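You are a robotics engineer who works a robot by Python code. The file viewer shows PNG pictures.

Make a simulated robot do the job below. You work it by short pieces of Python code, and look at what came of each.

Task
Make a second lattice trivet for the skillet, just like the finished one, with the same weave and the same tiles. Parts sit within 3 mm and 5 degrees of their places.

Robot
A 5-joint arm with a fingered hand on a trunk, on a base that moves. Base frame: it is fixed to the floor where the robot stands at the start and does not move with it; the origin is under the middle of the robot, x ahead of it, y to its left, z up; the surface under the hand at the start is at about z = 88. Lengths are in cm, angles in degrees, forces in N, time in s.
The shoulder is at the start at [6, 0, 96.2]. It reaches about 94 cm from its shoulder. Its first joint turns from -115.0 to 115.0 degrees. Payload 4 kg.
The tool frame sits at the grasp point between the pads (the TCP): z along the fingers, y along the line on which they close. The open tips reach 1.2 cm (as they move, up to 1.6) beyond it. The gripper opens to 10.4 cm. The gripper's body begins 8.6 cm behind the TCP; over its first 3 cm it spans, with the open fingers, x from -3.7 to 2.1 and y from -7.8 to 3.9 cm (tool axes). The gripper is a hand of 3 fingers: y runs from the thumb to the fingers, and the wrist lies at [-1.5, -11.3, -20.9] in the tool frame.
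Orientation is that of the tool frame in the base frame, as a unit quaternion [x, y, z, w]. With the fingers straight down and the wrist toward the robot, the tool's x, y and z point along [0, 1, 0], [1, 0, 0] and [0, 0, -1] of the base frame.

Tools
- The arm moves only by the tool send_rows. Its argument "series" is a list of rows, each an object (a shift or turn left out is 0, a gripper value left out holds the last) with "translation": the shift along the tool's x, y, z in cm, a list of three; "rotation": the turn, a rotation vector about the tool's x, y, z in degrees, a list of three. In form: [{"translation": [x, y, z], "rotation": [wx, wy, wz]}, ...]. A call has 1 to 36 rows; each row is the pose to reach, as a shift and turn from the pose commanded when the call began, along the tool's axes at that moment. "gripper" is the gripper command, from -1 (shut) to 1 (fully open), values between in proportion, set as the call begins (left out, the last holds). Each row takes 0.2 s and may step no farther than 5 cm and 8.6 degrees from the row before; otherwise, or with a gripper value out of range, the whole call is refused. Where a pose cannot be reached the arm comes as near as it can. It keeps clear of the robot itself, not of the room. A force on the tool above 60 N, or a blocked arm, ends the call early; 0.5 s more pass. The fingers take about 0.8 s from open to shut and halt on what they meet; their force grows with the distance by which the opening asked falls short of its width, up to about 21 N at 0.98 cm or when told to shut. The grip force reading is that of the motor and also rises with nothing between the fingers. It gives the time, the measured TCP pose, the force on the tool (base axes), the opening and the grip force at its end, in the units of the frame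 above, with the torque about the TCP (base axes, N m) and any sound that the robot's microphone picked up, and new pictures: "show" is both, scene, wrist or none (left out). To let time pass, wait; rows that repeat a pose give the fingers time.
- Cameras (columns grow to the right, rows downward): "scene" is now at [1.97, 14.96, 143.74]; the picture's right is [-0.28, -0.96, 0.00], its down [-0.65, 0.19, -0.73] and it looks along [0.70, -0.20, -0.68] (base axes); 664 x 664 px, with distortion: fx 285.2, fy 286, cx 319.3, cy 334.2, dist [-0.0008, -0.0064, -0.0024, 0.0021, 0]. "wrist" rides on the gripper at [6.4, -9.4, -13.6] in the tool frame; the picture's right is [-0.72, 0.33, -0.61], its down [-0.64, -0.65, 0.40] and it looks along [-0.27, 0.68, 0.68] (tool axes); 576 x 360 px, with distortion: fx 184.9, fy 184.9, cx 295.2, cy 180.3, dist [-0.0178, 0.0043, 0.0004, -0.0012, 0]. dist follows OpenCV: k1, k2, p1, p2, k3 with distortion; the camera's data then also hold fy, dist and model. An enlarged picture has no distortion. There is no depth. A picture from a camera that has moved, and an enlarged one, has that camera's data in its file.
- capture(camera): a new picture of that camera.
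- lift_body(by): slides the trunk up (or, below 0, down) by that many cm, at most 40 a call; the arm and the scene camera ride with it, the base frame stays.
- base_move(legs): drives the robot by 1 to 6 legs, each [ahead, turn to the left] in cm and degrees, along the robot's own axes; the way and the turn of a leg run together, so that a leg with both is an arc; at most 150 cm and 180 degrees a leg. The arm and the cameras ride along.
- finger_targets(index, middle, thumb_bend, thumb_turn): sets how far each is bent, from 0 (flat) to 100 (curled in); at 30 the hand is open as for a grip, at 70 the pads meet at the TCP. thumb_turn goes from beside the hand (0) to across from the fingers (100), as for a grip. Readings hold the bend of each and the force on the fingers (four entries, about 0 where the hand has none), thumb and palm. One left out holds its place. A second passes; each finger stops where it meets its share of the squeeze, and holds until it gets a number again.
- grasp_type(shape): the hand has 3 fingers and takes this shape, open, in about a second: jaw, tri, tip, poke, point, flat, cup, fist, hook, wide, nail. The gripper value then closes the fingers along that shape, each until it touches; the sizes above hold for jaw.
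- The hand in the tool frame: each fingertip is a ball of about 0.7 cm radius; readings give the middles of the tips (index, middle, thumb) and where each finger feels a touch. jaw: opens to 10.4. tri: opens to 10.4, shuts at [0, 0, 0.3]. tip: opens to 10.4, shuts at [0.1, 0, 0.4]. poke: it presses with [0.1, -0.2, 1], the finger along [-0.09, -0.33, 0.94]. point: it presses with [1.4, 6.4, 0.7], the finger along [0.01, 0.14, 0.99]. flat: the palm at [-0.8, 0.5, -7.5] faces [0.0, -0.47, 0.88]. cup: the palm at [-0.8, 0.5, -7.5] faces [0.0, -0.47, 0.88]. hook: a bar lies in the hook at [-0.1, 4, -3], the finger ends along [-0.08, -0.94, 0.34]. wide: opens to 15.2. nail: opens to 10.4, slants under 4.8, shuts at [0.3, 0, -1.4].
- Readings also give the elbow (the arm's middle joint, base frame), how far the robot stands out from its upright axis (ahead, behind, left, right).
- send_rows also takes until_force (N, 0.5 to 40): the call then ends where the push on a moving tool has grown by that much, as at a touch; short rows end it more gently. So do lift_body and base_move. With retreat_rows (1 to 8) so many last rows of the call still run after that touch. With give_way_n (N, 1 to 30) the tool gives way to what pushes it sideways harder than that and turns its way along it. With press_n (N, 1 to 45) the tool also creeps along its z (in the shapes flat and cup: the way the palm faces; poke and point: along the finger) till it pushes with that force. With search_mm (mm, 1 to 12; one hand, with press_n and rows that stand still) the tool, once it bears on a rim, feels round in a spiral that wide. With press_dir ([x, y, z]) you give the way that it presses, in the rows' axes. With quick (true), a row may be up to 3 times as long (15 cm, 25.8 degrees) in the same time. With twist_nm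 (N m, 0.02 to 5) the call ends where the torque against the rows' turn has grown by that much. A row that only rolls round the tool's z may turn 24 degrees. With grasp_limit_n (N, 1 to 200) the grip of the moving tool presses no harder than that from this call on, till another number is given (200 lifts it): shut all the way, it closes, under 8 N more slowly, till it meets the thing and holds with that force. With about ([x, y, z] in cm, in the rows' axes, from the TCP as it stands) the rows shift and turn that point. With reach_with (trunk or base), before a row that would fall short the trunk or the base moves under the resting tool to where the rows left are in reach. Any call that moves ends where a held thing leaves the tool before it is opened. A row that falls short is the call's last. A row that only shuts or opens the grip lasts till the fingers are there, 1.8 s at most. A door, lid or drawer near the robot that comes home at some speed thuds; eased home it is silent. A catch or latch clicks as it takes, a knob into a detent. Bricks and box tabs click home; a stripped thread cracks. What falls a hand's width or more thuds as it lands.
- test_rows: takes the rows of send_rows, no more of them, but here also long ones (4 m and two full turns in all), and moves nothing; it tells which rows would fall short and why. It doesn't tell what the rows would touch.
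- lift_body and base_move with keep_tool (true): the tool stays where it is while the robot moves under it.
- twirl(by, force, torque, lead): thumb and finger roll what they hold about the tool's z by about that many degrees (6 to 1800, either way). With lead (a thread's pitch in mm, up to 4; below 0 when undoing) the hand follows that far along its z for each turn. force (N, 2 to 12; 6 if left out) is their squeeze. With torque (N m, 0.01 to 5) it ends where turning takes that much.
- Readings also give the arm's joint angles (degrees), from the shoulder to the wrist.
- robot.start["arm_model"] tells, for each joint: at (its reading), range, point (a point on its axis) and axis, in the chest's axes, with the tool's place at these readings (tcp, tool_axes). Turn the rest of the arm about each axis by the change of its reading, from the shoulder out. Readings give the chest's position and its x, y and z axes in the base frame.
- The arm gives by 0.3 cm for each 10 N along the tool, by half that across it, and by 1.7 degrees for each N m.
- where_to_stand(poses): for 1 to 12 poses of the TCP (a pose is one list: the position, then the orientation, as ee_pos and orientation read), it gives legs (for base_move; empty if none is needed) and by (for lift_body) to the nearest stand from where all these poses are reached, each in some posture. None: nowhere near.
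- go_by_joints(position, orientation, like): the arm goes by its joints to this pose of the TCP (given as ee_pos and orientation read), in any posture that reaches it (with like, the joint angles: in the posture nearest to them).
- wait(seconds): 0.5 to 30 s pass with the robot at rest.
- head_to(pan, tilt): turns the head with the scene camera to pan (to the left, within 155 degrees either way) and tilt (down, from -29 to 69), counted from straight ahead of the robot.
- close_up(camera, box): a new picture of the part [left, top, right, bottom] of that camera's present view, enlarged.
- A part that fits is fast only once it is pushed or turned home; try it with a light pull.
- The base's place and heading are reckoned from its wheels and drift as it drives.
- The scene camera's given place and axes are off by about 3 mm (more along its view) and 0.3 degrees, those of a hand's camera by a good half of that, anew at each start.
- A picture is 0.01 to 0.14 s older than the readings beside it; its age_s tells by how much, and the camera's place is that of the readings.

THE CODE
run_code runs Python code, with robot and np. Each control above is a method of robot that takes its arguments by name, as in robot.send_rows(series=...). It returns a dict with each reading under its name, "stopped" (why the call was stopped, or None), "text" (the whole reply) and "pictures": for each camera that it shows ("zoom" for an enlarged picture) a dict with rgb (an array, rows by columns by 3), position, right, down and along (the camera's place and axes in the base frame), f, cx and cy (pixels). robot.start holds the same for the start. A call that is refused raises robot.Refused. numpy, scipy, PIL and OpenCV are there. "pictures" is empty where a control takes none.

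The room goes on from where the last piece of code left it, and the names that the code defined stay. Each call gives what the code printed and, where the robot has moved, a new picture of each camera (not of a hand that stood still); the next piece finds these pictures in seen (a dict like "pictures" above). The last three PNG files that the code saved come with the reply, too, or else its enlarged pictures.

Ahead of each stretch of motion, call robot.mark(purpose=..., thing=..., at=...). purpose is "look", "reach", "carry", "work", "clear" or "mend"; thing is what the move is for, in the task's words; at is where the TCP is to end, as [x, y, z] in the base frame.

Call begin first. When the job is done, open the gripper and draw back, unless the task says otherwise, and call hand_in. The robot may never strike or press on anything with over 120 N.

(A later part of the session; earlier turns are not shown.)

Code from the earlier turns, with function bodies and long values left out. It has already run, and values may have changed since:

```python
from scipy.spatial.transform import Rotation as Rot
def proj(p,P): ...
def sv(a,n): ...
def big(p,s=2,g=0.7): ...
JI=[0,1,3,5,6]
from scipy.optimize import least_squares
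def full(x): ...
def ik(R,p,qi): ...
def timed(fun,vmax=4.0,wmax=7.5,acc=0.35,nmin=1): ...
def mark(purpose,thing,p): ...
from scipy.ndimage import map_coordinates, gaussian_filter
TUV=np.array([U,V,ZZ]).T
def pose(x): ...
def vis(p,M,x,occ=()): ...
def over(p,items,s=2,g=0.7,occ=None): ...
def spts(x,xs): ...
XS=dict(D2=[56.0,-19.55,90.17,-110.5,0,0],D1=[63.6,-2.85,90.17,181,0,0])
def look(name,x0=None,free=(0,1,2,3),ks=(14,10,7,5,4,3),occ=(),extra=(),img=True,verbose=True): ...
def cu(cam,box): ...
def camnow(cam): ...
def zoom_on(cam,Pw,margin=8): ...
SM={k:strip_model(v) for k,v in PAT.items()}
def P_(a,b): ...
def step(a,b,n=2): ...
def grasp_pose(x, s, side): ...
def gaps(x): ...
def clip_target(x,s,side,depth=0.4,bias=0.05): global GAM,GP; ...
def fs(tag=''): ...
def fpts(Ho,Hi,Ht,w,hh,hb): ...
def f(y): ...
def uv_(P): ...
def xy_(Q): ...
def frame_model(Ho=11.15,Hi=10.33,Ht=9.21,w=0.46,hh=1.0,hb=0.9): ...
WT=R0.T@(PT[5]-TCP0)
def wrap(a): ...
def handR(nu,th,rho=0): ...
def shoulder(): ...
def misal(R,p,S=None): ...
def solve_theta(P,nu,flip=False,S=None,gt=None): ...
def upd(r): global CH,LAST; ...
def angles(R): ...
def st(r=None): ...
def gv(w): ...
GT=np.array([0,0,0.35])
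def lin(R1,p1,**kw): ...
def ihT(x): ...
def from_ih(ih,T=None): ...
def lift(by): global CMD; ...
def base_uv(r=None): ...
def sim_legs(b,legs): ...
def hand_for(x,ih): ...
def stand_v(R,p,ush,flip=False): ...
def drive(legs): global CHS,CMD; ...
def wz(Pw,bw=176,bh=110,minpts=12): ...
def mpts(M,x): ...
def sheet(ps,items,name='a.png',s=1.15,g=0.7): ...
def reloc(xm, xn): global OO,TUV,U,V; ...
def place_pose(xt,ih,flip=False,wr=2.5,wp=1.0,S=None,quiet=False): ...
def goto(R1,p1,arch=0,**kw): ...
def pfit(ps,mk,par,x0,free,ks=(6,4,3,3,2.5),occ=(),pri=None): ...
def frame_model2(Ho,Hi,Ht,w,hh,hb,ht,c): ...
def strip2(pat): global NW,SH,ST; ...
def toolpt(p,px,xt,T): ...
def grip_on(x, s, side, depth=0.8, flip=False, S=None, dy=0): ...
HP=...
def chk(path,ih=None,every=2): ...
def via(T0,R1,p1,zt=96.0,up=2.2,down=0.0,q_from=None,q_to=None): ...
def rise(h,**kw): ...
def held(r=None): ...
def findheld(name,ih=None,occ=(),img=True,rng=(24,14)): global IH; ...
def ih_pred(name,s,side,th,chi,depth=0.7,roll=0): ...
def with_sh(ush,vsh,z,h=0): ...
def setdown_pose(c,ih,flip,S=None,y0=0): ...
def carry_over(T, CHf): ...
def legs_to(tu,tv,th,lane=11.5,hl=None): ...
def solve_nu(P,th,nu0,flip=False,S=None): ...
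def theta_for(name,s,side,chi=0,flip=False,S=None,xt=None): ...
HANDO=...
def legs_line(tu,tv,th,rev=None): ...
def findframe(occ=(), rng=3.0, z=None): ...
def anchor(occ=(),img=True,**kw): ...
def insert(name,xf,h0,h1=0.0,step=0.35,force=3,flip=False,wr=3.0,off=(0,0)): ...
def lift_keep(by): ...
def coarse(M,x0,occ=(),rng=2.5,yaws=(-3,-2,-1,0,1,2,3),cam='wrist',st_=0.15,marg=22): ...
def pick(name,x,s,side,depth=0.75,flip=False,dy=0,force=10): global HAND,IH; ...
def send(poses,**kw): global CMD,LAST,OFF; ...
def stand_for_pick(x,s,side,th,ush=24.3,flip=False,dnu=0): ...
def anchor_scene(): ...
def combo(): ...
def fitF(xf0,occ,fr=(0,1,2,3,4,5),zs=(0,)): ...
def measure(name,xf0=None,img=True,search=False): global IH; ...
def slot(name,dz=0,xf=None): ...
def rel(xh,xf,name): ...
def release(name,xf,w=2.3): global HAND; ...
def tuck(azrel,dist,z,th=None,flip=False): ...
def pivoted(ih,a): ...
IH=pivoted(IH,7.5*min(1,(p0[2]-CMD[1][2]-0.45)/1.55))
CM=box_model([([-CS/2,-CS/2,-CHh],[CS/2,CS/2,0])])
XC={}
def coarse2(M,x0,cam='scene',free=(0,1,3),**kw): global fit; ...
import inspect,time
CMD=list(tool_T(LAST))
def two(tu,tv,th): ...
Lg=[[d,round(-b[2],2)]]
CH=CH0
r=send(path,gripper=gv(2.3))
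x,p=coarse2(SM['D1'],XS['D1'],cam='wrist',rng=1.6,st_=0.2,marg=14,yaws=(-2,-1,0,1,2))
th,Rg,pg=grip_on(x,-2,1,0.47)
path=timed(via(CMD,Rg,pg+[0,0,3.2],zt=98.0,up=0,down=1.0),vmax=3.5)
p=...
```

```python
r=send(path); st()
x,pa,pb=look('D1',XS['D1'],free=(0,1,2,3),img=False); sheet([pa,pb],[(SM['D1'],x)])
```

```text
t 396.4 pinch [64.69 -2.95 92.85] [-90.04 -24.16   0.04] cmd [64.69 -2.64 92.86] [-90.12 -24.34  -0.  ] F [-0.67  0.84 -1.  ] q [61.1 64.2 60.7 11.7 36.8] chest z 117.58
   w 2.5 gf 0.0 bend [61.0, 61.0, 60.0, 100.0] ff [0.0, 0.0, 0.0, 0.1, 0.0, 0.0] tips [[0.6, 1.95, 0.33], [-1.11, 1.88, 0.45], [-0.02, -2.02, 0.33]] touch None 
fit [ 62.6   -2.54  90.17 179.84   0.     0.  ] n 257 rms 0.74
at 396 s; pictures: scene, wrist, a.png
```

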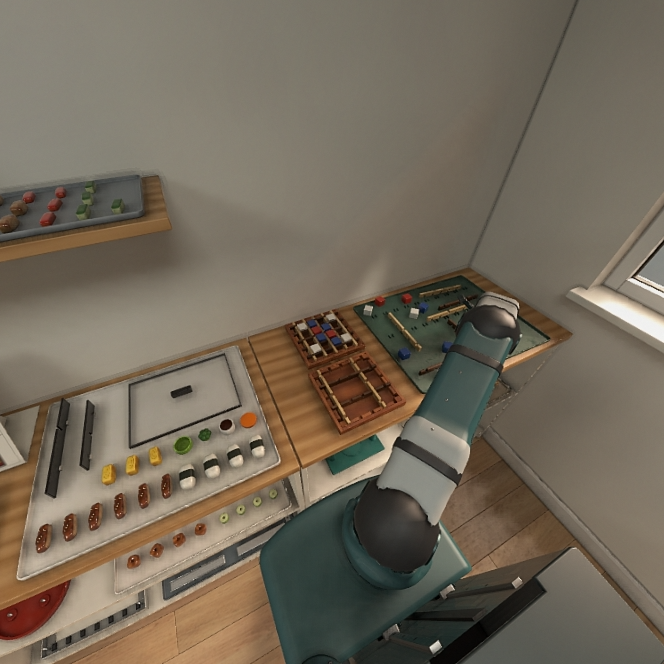

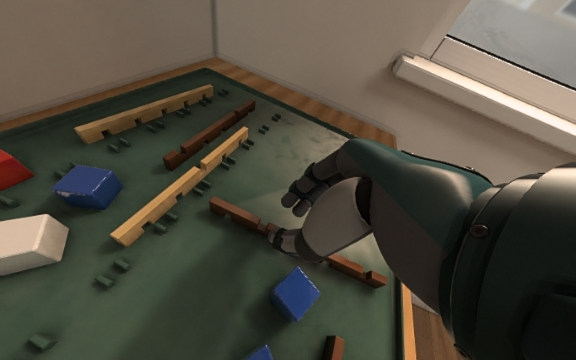

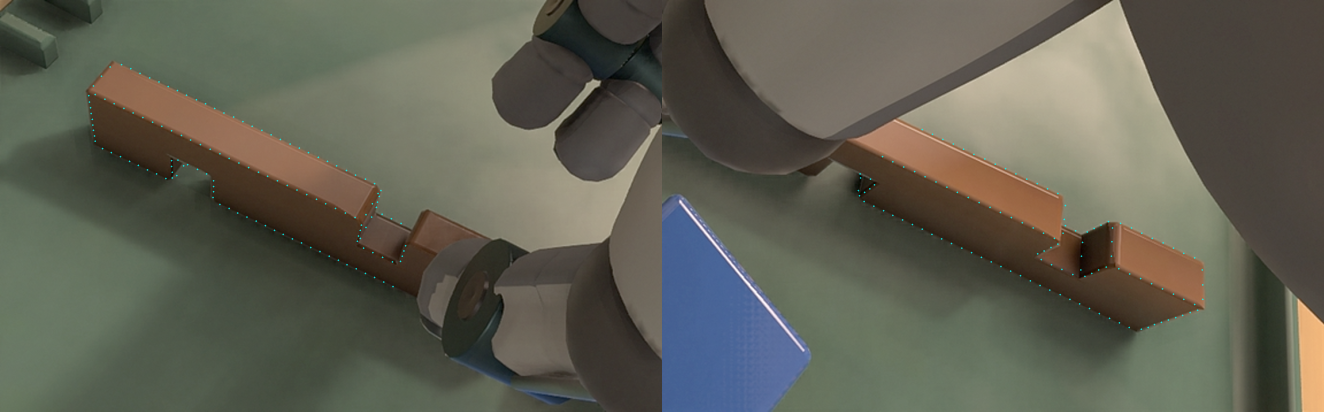

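```python
XS['D1']=x
ok=pick('D1',x,-2,1,depth=0.47,force=10); print(ok)
if ok:
    mark('carry','dark strip',xy_(slot('D1')[:3]))
    r=rise(3.0); st()
    xh=findheld('D1',rng=(6,6),img=True); print(xh, held())
```

```text
theta -24.4
t 399.6 pinch [64.64 -2.82 89.74] [-90.17 -24.28  -0.03] cmd [64.6  -2.54 89.7 ] [-90.16 -24.35  -0.  ] F [ 0.06 -0.61  2.4 ] q [61.1 67.4 60.   9.2 36.7] chest z 117.58
   w 0.34 gf 8.6 bend [70.0, 70.0, 66.0, 100.0] ff [5.4, 3.4, 0.0, 0.1, 7.4, 0.0] tips [[0.57, 0.6, 0.45], [-1.09, 0.69, 0.31], [-0.05, -1.19, 0.29]] touch [[0.61, 0.1, 0.4], [-1.33, 0.35, 0.68], [0.02, -0.67, 0.35]] 
True
t 400.9 pinch [64.51 -2.68 92.62] [-90.17 -24.28  -0.03] cmd [64.6  -2.54 92.7 ] [-90.16 -24.35  -0.  ] F [-0.08 -0.44 -1.  ] q [61.1 64.  61.6 11.1 36.8] chest z 117.58
   w 0.2 gf 7.5 bend [70.0, 70.0, 67.0, 100.0] ff [5.1, 2.4, 0.2, 0.0, 7.7, 0.0] tips [[0.7, 0.47, 0.36], [-1.18, 0.69, 0.47], [-0.05, -1.19, 0.29]] touch [[0.61, 0.1, 0.4], [-1.1, 0.24, 0.41], [0.06, -0.7, 0.33]] 
search 0.0222 6.0 1.5 -8
fit [  62.75   -2.74   93.26 -174.15    0.69   -6.99] n 213 rms 0.97
[  62.75   -2.74   93.26 -174.15    0.69   -6.99] True
at 401 s; pictures: scene, wrist, a.png, b.png
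```

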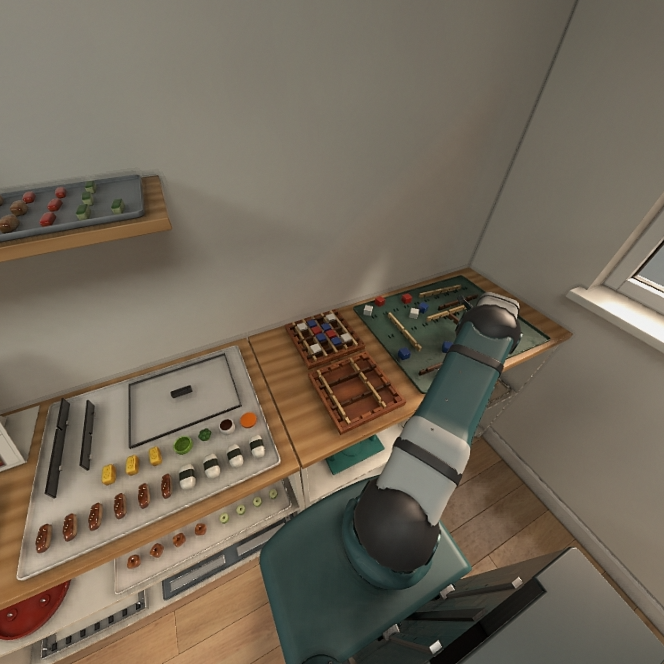

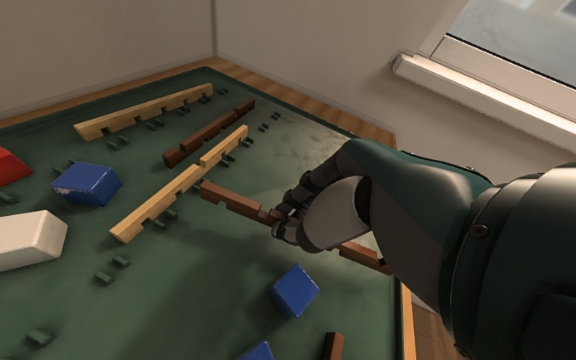

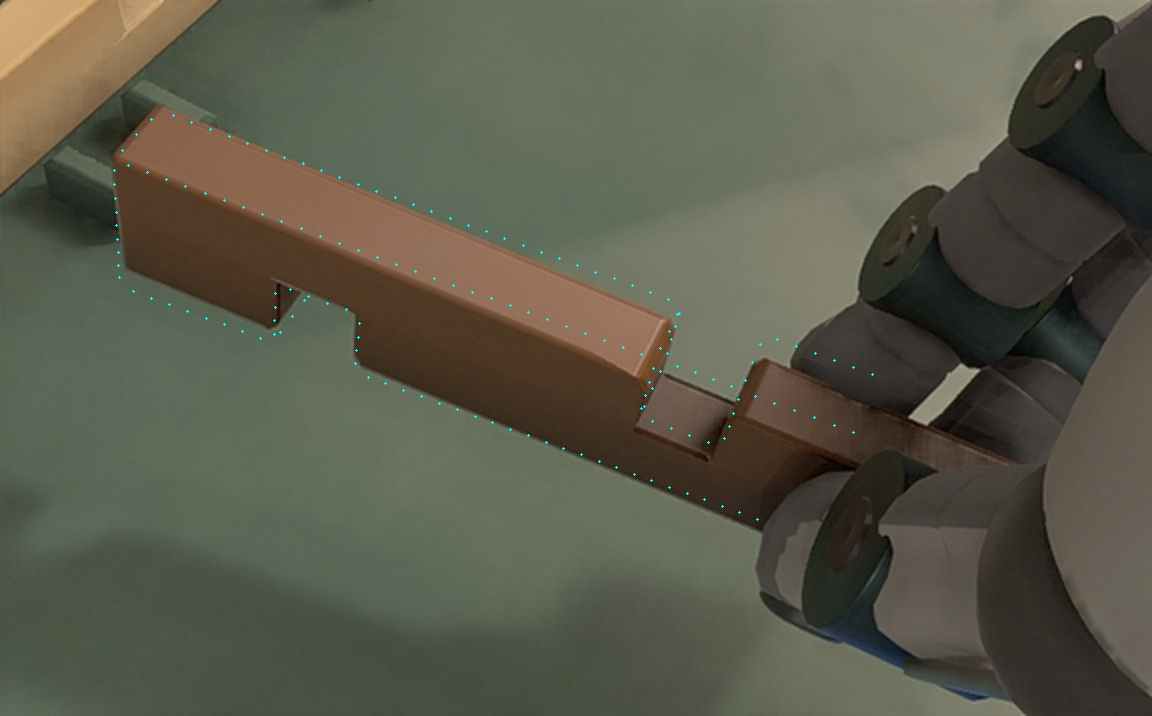

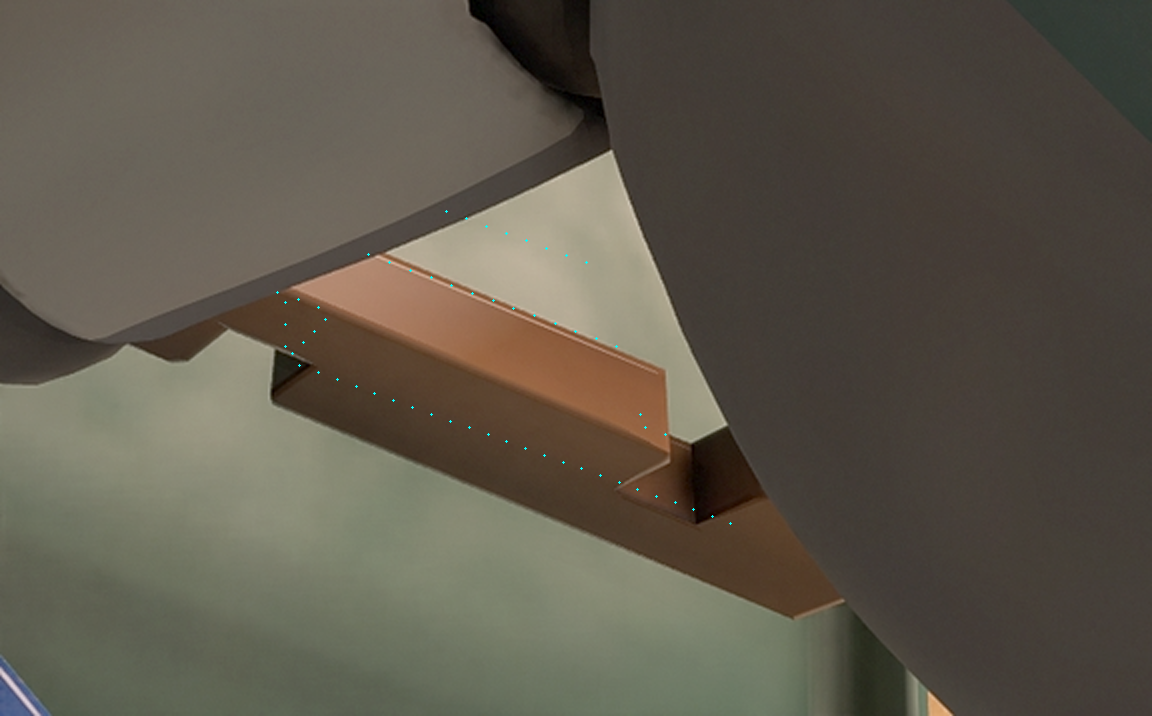

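```python
def findheld2(name,ih=None,occ=(),rng=(8,6),img=True,top=6):
    global IH
    x0=from_ih(IH if ih is None else ih); Ro,t=pose(x0); G=CMD[1]+CMD[0]@GT
    uv=proj(camnow('wrist'),spts(x0,[-10,10])); lo=np.clip(uv.min(0)-25,0,[556,340]); hi=np.clip(uv.max(0)+25,20,[576,360])
    p=cu('wrist',[*lo,*hi]); a=np.log(p['rgb'].astype('float32')+8)
    gx=np.stack([gaussian_filter(a[...,c],1.5,order=(0,1)) for c in range(3)]); gy=np.stack([gaussian_filter(a[...,c],1.5,order=(1,0)) for c in range(3)])
    P,D=vis(p,dict(SM[name],step=0.25),x0,occ)
    def sc(y):
        R2=Ro@Rot.from_euler('ZYX',y[:3],degrees=True).as_matrix(); t2=G+R2@Ro.T@(t-G)+Ro@y[3:]
        A=proj(p,P@R2.T+t2); T=proj(p,(P+0.1*D)@R2.T+t2)-A; T/=np.linalg.norm(T,axis=1)[:,None]+1e-9
        i=np.clip(A.round().astype(int),0,[a.shape[1]-1,a.shape[0]-1]); X=gx[:,i[:,1],i[:,0]]; Y=gy[:,i[:,1],i[:,0]]
        g=np.sqrt(((-X*T[:,1]+Y*T[:,0])**2).sum(0)); g2=np.sqrt(((X*T[:,0]+Y*T[:,1])**2).sum(0))
        return np.mean(np.minimum(g,0.05)-np.minimum(g2,0.05)),R2,t2
    from scipy.optimize import differential_evolution as de
    s=de(lambda y:-sc(y)[0],[(-rng[0],rng[0]),(-rng[1],rng[1]),(-10,10),(-.3,.3),(-.5,.5),(-.35,.35)],popsize=25,maxiter=70,seed=1,polish=False,tol=1e-3)
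    v,R2,t2=sc(s.x); print('search',round(v,4),s.x.round(2))
    x=np.r_[uv_(t2),Rot.from_matrix(TUV.T@R2).as_euler('ZYX',degrees=True)]
    x,pa,pb=look(name,x,free=(0,1,2,3,4,5),ks=(8,7,6,5,4,3),occ=occ,img=False); IH=ihT(x)
    if img: sheet([pa,pb],[(SM[name],x)])
    return x
t0=time.time()
x0=XS['D1']+[0,0,3,0,0,0]
xh=findheld2('D1',ihT(x0)); print(time.time()-t0)
```

```text
search 0.0317 [ 3.85  2.63 -1.35 -0.13 -0.23 -0.07]
fit [  62.69   -2.38   93.14 -176.06    2.18   -1.39] n 243 rms 0.86
10.814094305038452
at 401 s; pictures: a.png
```

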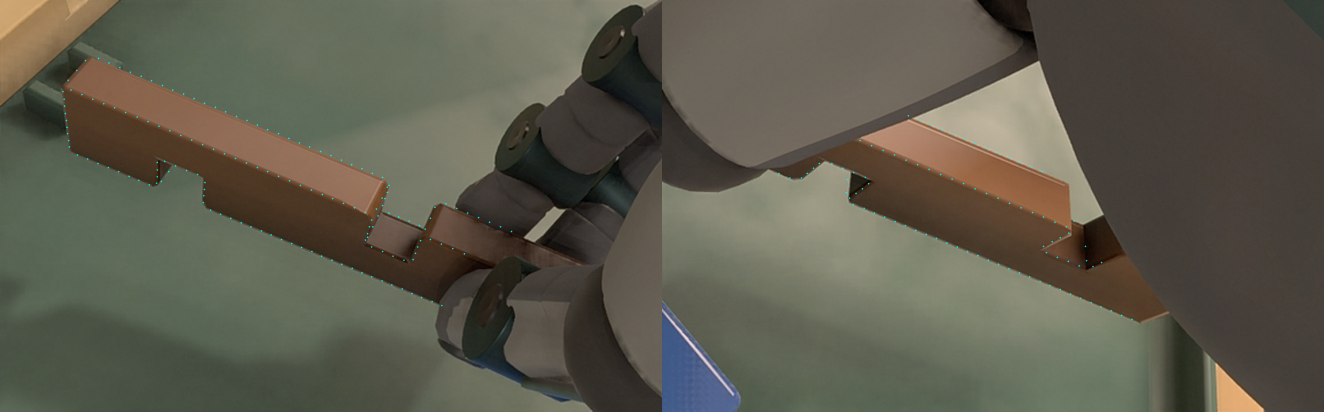

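```python
Rh,ph=hand_for(slot('D1'),IH); print(angles(Rh),uv_(ph+Rh@WT))
for u in(10,12,14): print(u,stand_v(Rh,ph,u))
vs=stand_v(Rh,ph,12.0); CHf=with_sh(12.0,vs,117.6,90); CH0=CH; CH=CHf; q,e=ik(Rh,ph,full([60,20,130,-10,37])); print(q[JI].round(1),e,base_uv()); bt=base_uv(); CH=CH0
b=base_uv(); mk=lambda y:[[y[0],90-b[2]],[y[1],0]]
s=least_squares(lambda y:sim_legs(b,mk(y))[-1,:2]-bt[:2],[-10,-40]); Lg=np.round(mk(s.x),2).tolist(); print(Lg)
Rt,pt=carry_over((Rh,ph+[0,0,7.5]),CHf)
path=timed(via(CMD,Rt,pt,zt=98.0,up=2.5,q_to=q),vmax=3.5,wmax=6); chk(path,IH)
```

```text
[ -4.1  -22.28  -1.55] [ 41.22  39.16 109.2 ]
10 26.626126768553675
12 27.429059208791745
14 28.231991649029812
[ 68.1  34.1 136.7 -34.5  33.2] 5.855236541075374e-05 [12.   21.43 90.  ]
[[-10.03, 90.47], [-36.45, 0.0]]
0 [64.5 -2.5 93.6] [-90. -24.  -0.] low 92.4(0) [61. 63. 62. 11. 37.] e0.00 ends [[72.9, -1.6, 92.1], [52.6, -3.0, 91.3]]
2 [63.5 -1.8 97.5] [-90. -24.  -0.] low 96.4(0) [61. 57. 67. 12. 37.] e0.00 ends [[71.9, -1.0, 96.0], [51.6, -2.3, 95.2]]
4 [58.6  2.5 98. ] [-92. -24.  -0.] low 96.9(0) [63. 47. 86.  3. 36.] e0.00 ends [[67.1, 3.2, 96.4], [46.7, 2.2, 95.9]]
6 [54.2  7.4 98. ] [-92. -23.  -1.] low 96.9(1) [ 65.  39. 102.  -5.  35.] e0.00 ends [[62.7, 7.9, 96.3], [42.3, 7.3, 96.0]]
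8 [50.3 12.6 98. ] [-93. -23.  -1.] low 96.9(1) [ 66.  31. 117. -12.  34.] e0.00 ends [[58.8, 13.1, 96.3], [38.4, 12.8, 96.1]]
10 [46.7 18.1 98. ] [-94. -23.  -1.] low 96.9(1) [ 67.  25. 130. -18.  34.] e0.00 ends [[55.2, 18.4, 96.2], [34.8, 18.4, 96.2]]
12 [44.5 21.9 98.1] [-95. -22.  -2.] low 97.0(1) [ 68.  20. 138. -22.  33.] e0.00 ends [[53.0, 22.1, 96.3], [32.6, 22.2, 96.3]]
13 [44.3 22.3 98.2] [-95. -22.  -2.] low 97.1(1) [ 68.  20. 139. -22.  33.] e0.00 ends [[52.7, 22.5, 96.4], [32.3, 22.7, 96.4]]
rows 14 worst ik 0.00
at 401 s; pictures: none, as the robot has not moved
```

```python
r=send(path)
if not r['stopped']:
    drive(Lg)
st(); print(held())
```

```text
drive None 410.8 [17.26, 17.89, 71.3] [10.88 21.54 88.  ] 
t 410.8 pinch [53.86 46.36 97.75] [ -6.07 -22.17  -1.89] cmd [53.5  46.38 97.76] [ -6.1  -22.28  -1.55] F [0.43 0.65 0.2 ] q [ 68.4  20.1 138.4 -22.5  33. ] chest z 117.45
   w 0.28 gf 6.9 bend [70.0, 70.0, 67.0, 100.0] ff [5.3, 1.6, 0.1, 0.0, 6.7, 0.0] tips [[0.69, 0.65, 0.41], [-0.98, 0.69, 0.26], [0.05, -1.23, 0.33]] touch [[0.68, 0.12, 0.38], [-1.05, 0.21, 0.28], [0.01, -0.75, 0.3]] 
True
at 411 s; pictures: scene, wrist
```

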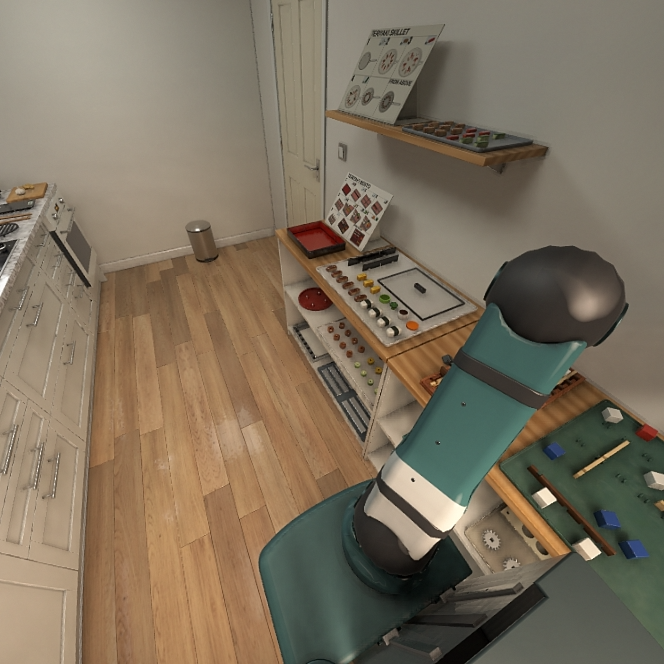

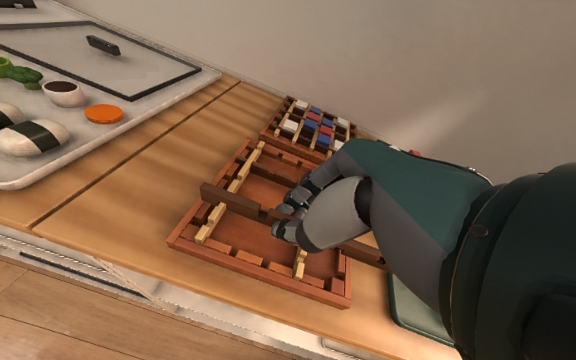

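```python
xh=findheld2('D1',rng=(4,4),img=True)
anchor(occ=[(SM['D1'],xh)],rng=3.0)
xh=from_ih(IH); print(xh)
Rp,pp=place_pose(slot('D1',2.6),IH)
```

```text
search 0.0298 [ 0.2  -2.67  0.88 -0.13  0.18 -0.16]
fit [ 53.15  44.61  98.36 -92.17  -2.93   0.28] n 228 rms 0.80
frame search 0.0259 0.0 0.4 0
fit [61.34 46.24 88.97 -0.29  0.    0.  ] n 1382 rms 0.94
base [11.08 20.91 88.28] shoulder [ 11.26  26.91 117.46]
[ 53.23  44.2   98.36 -91.89  -2.93   0.28]
misfit 4.48 -> pitch, roll [-1.58  3.74]
at 411 s; pictures: a.png, c.png
```

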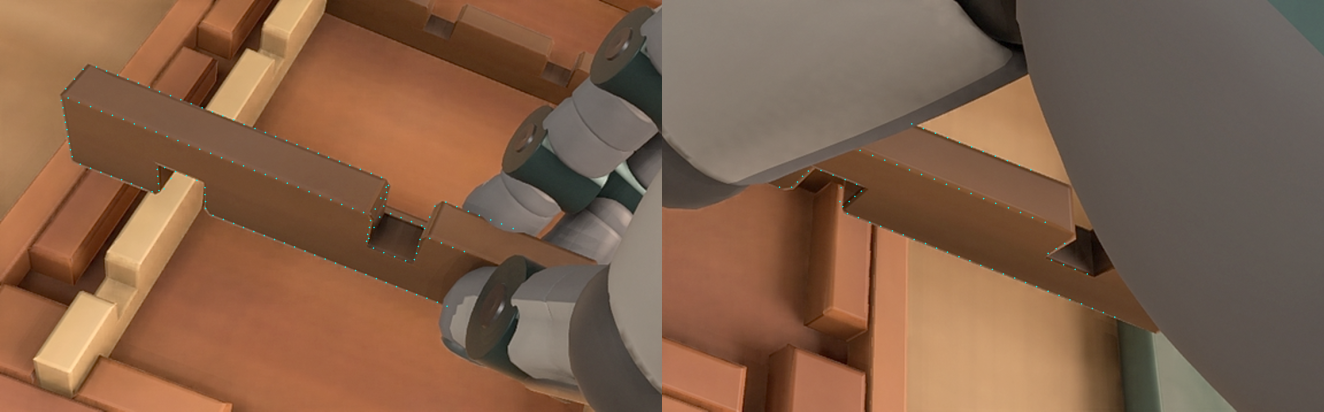

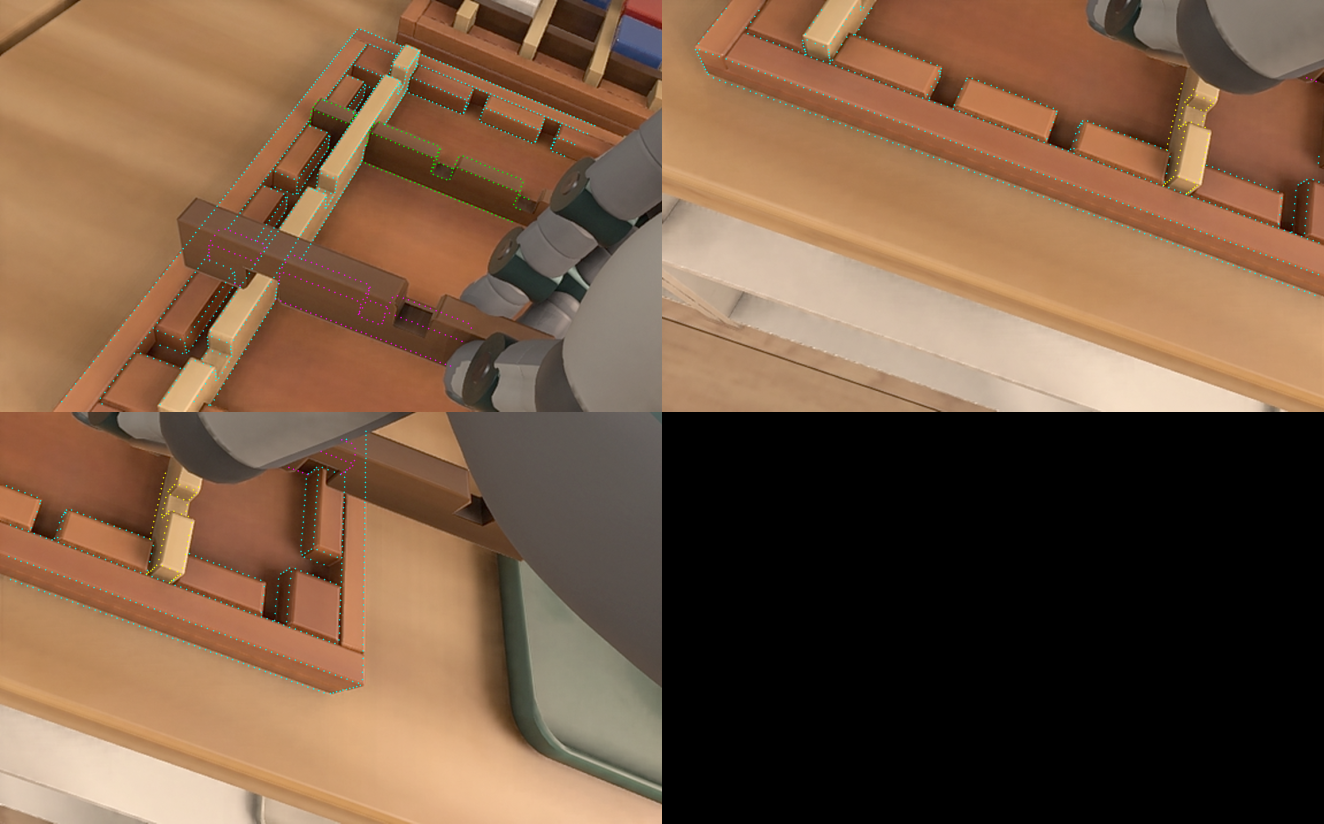

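```python
path=timed(via(CMD,Rp,pp,zt=CMD[1][2],up=0,down=0.8),vmax=2.0,wmax=3,nmin=5) ; path=lin(Rp,pp,vmax=1.6,acc=0.4); chk(path,IH,every=3)
r=send(path); st()
xh,xf,d=measure('D1')
```

```text
0 [53.5 45.9 97.8] [ -6. -22.  -2.] low 96.7(1) [ 68.  20. 139. -23.  33.] e0.00 ends [[53.6, 54.4, 95.6], [52.9, 34.0, 96.6]]
3 [53.6 47.2 94.4] [ -4. -24.  -4.] low 93.2(1) [ 67.  28. 138. -33.  33.] e0.00 ends [[53.5, 55.7, 92.3], [53.3, 35.3, 93.0]]
5 [53.6 47.6 93.3] [ -4. -24.  -5.] low 92.1(1) [ 66.  30. 138. -36.  33.] e0.00 ends [[53.4, 56.1, 91.3], [53.4, 35.7, 91.8]]
rows 6 worst ik 0.00
t 412.4 pinch [53.99 47.7  92.9 ] [ -3.93 -23.67  -5.01] cmd [53.62 47.71 93.  ] [ -3.88 -23.85  -4.9 ] F [ 0.09 -0.29 -0.2 ] q [ 66.4  30.9 137.5 -35.8  32.9] chest z 117.45
   w 0.21 gf 6.8 bend [70.0, 70.0, 67.0, 100.0] ff [5.4, 1.3, 0.1, 0.0, 6.7, 0.0] tips [[0.69, 0.65, 0.41], [-0.93, 0.72, 0.41], [0.05, -1.23, 0.33]] touch [[0.62, 0.12, 0.43], [-1.14, 0.13, 0.45], [0.09, -0.68, 0.27]] 
fit [ 53.28  45.94  93.52 -91.09   0.16   2.52] n 243 rms 0.86
fit [61.34 45.82 89.12  0.05  0.08  0.38] n 1934 rms 0.84
vs slot (along, across, up): start [-0.15  0.2   2.37] mid [-0.15  0.    2.41] end [-0.15 -0.2   2.45] roll 2.5
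at 412 s; pictures: scene, wrist, a.png
```

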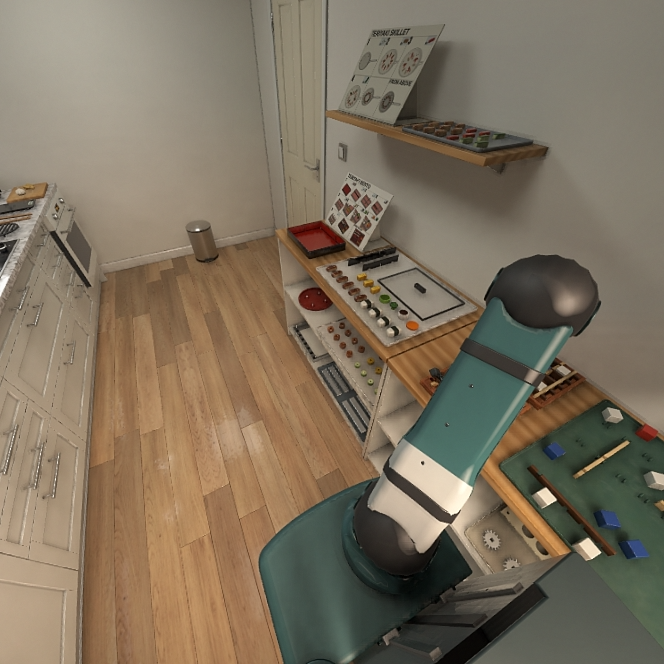

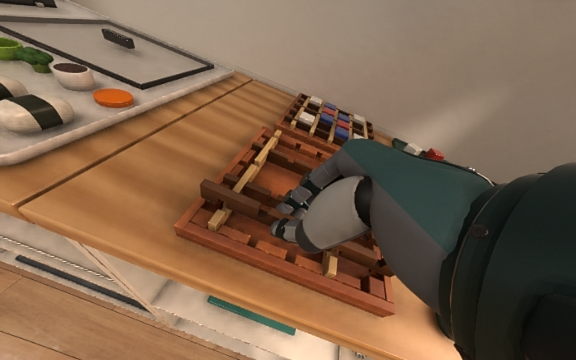

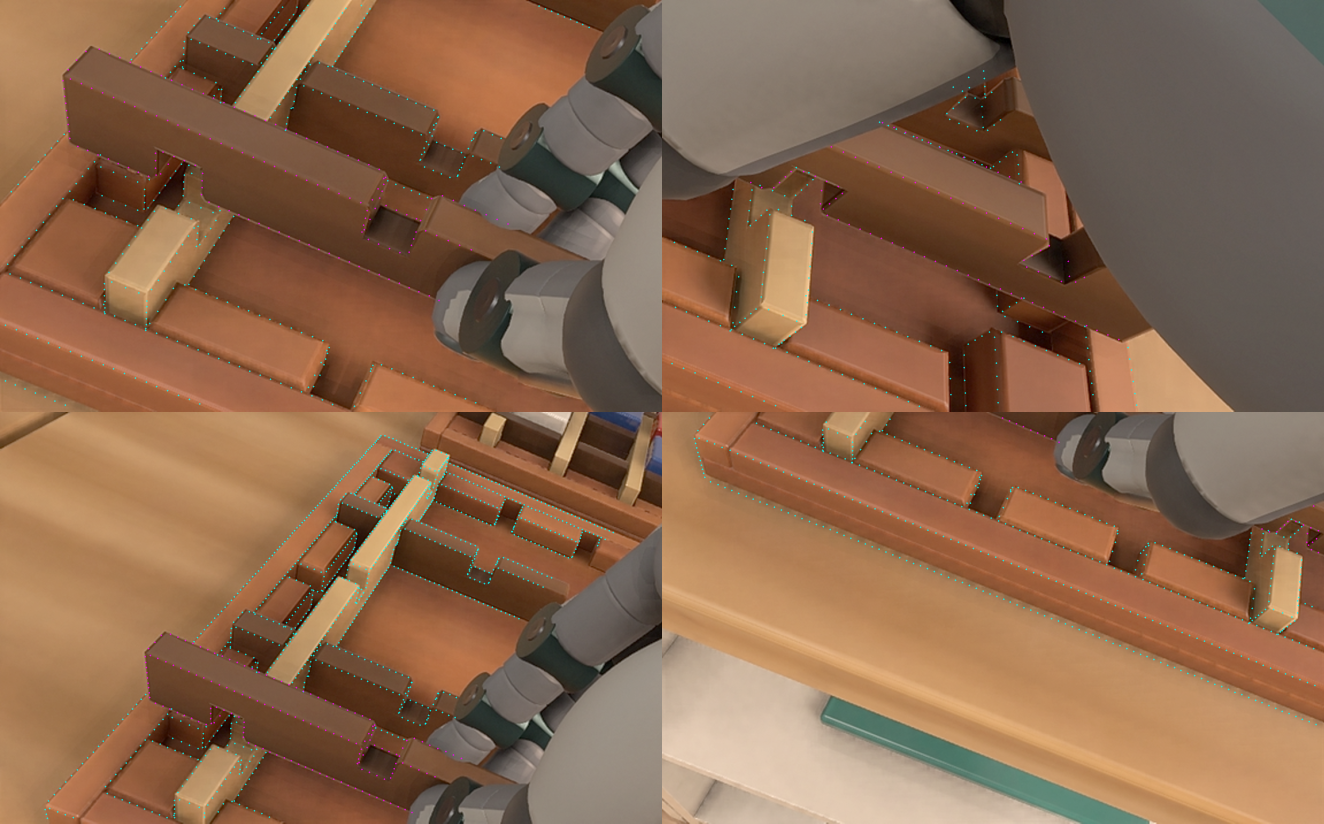

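```python
Rp,pp=place_pose(slot('D1',2.15,xf),IH)
r=send(lin(Rp,pp,vmax=0.5,wmax=1,nmin=2)); st()
xh,xf,d=measure('D1',xf)
```

```text
misfit 3.85 -> pitch, roll [-1.34  3.26]
t 413.5 pinch [53.93 47.52 92.69] [ -2.81 -22.78  -5.64] cmd [53.57 47.59 92.71] [ -2.63 -22.76  -5.6 ] F [ 0.04 -0.82  0.7 ] q [ 66.4  31.3 137.7 -36.7  31.4] chest z 117.45
   w 0.21 gf 7.0 bend [70.0, 70.0, 67.0, 100.0] ff [5.4, 1.4, 0.0, 0.0, 6.7, 0.0] tips [[0.69, 0.65, 0.41], [-0.93, 0.72, 0.41], [0.05, -1.23, 0.33]] touch [[0.62, 0.1, 0.33], [-1.09, 0.15, 0.39], [0.14, -0.64, 0.28]] 
fit [ 53.25  45.8   93.26 -89.76  -0.79   3.11] n 243 rms 0.77
fit [61.36 45.8  89.07  0.19  0.11  0.17] n 1925 rms 0.84
vs slot (along, across, up): start [-0.02 -0.04  2.03] mid [-0.02 -0.03  2.2 ] end [-0.02 -0.02  2.36] roll 3.1
at 414 s; pictures: scene, wrist, a.png
```

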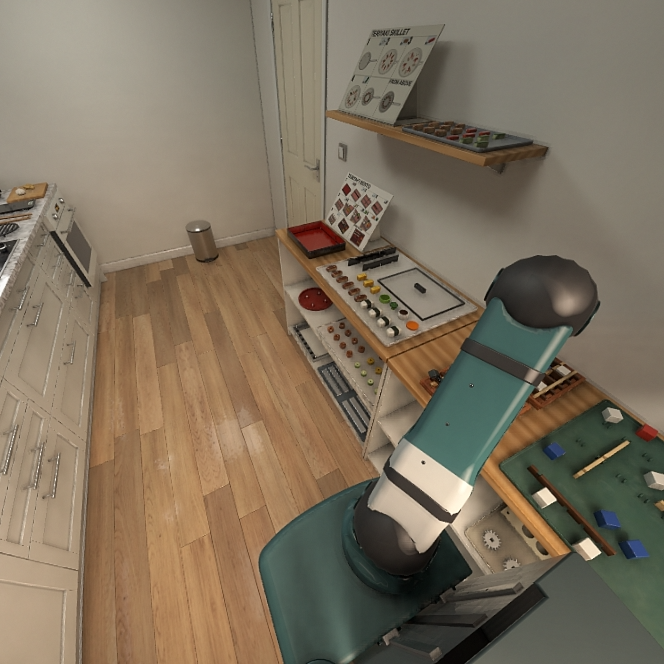

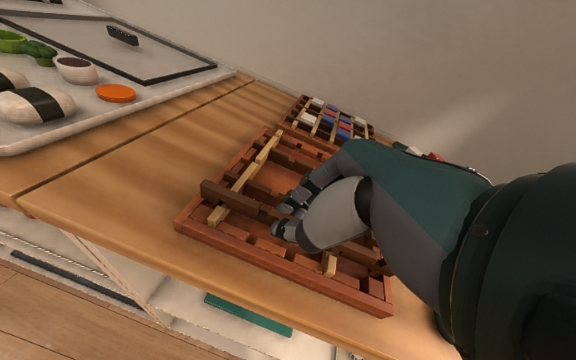

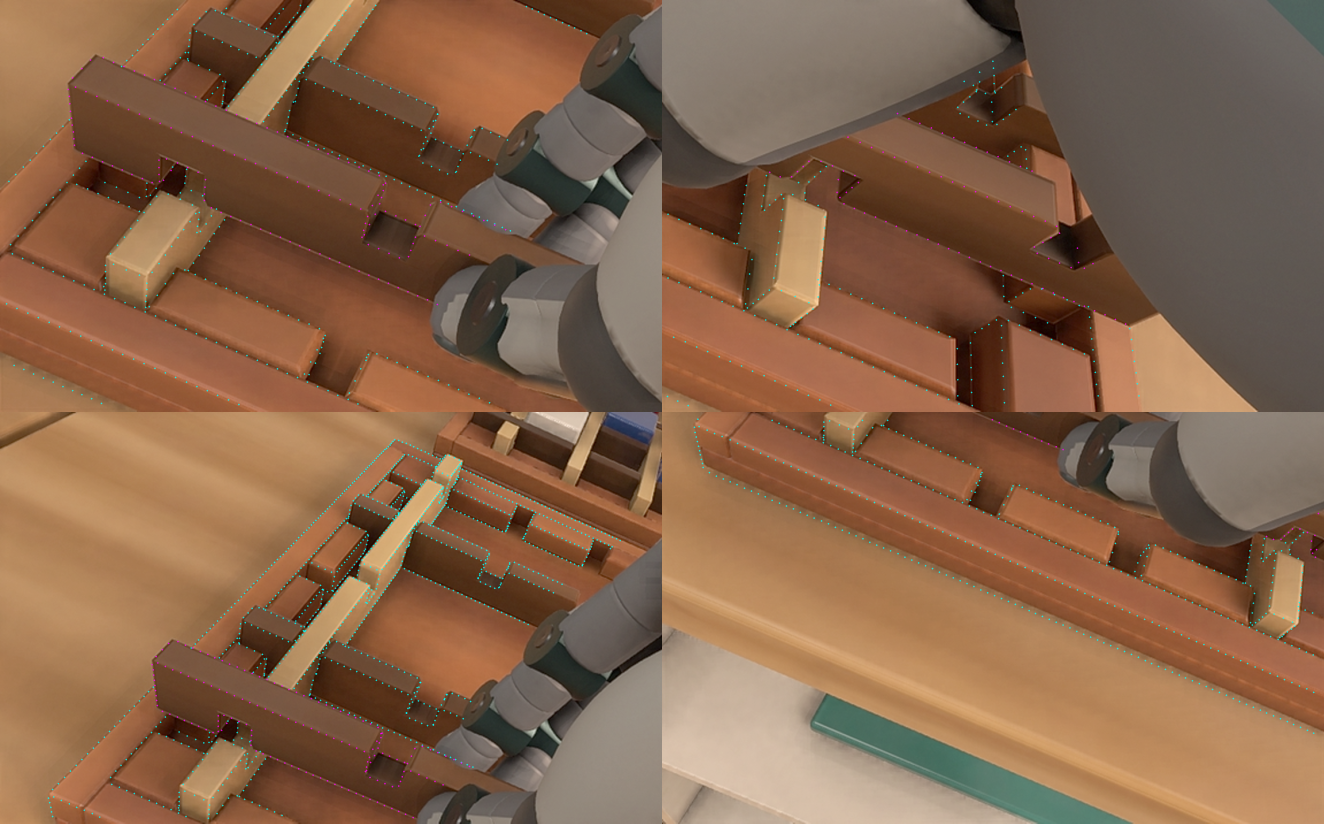

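```python
r=insert('D1',xf,1.85,0.4)
xh,xf2,d=measure('D1',xf)
```

```text
misfit 3.23 -> pitch, roll [-0.93  3.24]
STOPPED stopped in row 6: the force on the tool changed by as much as was asked; the commanded pos
t 415.4 pinch [53.85 47.51 91.24] [ -2.88 -22.76  -5.62] cmd [53.6  47.58 91.26] [ -2.68 -22.8   -5.62] F [-0.61  0.96 -0.2 ] q [ 66.5  34.3 137.1 -39.   31.4] chest z 117.44
   w 0.33 gf 8.2 bend [70.0, 70.0, 67.0, 100.0] ff [6.9, 2.2, 0.0, 0.0, 9.1, 0.0] tips [[0.69, 0.65, 0.41], [-1.09, 0.7, 0.43], [0.05, -1.23, 0.33]] touch [[0.59, 0.23, 0.37], [-1.07, 0.1, 0.33], [0.1, -0.52, 0.33]] 
fit [ 53.2   45.73  91.9  -90.41   1.95   2.81] n 226 rms 0.74
fit [61.44 45.85 89.12  0.28  0.01  0.33] n 1747 rms 0.83
vs slot (along, across, up): start [ 0.02 -0.04  1.08] mid [ 0.02 -0.16  0.8 ] end [ 0.01 -0.28  0.52] roll 2.8
at 415 s; pictures: scene, wrist, a.png
```

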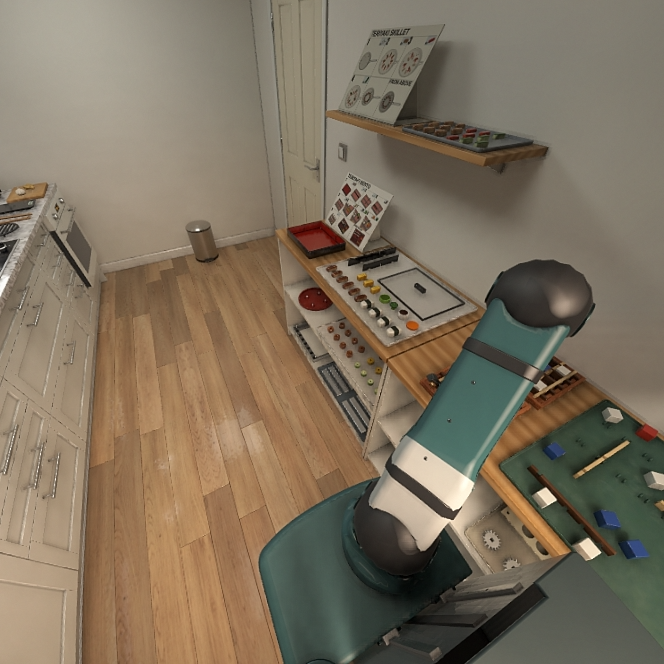

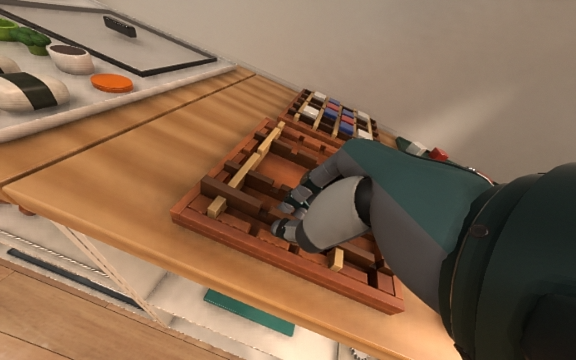

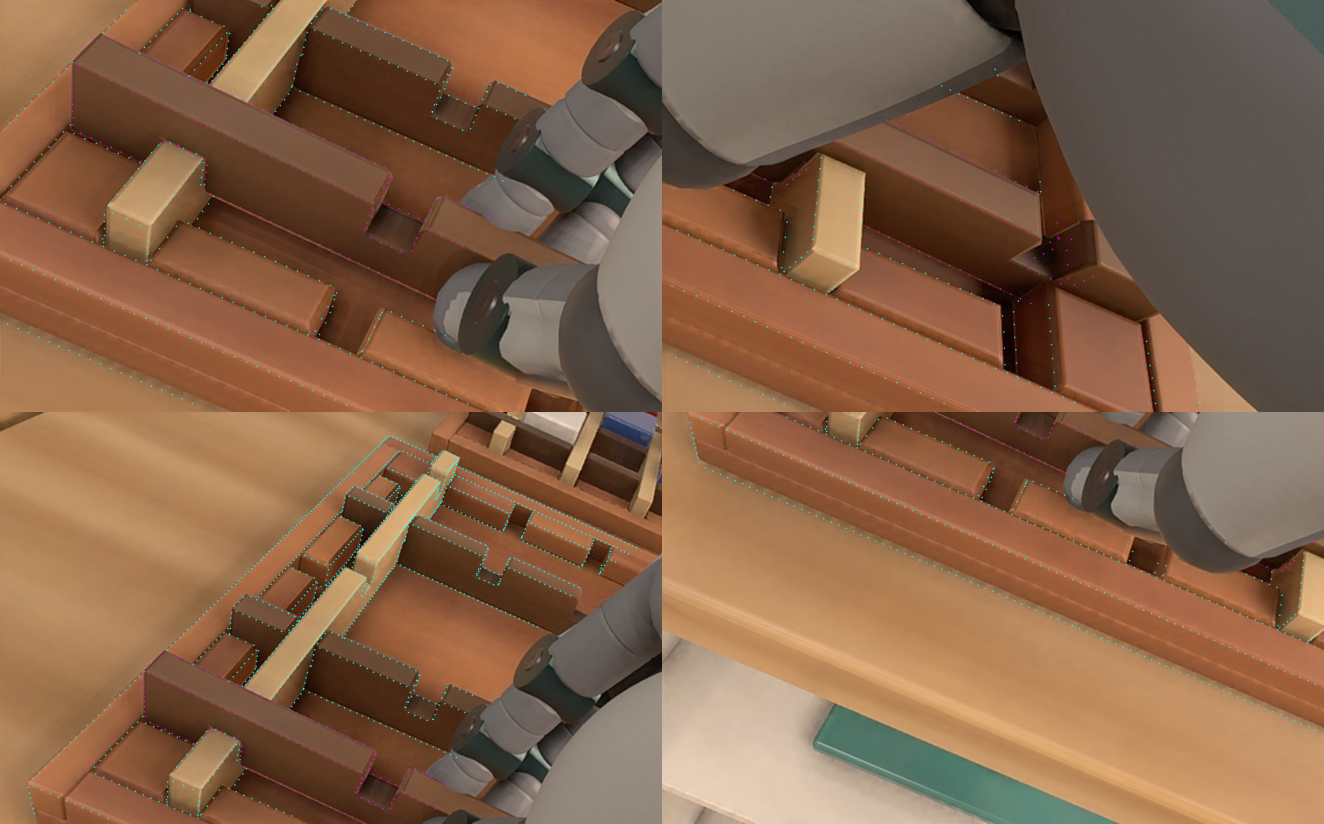

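```python
Rs,ts=pose(slot('D1',0,xf2))
P=np.array([[a,b,c] for a in(-11,-7) for b in(-1.5,1.5) for c in(-2,1.2)])@Rs.T+ts
p=zoom_on('wrist',P,4); sv(big(p,2,0.55),'a.png'); sv(over(p,[(combo(),xf2),(SM['D1'],xh)],2,0.55),'b.png')
P=np.array([[a,b,c] for a in(11,6) for b in(-1.5,1.5) for c in(-2,1.2)])@Rs.T+ts
p=zoom_on('wrist',P,4); sv(big(p,2,0.55),'c.png')
```

```text
at 415 s; pictures: a.png, b.png, c.png
```

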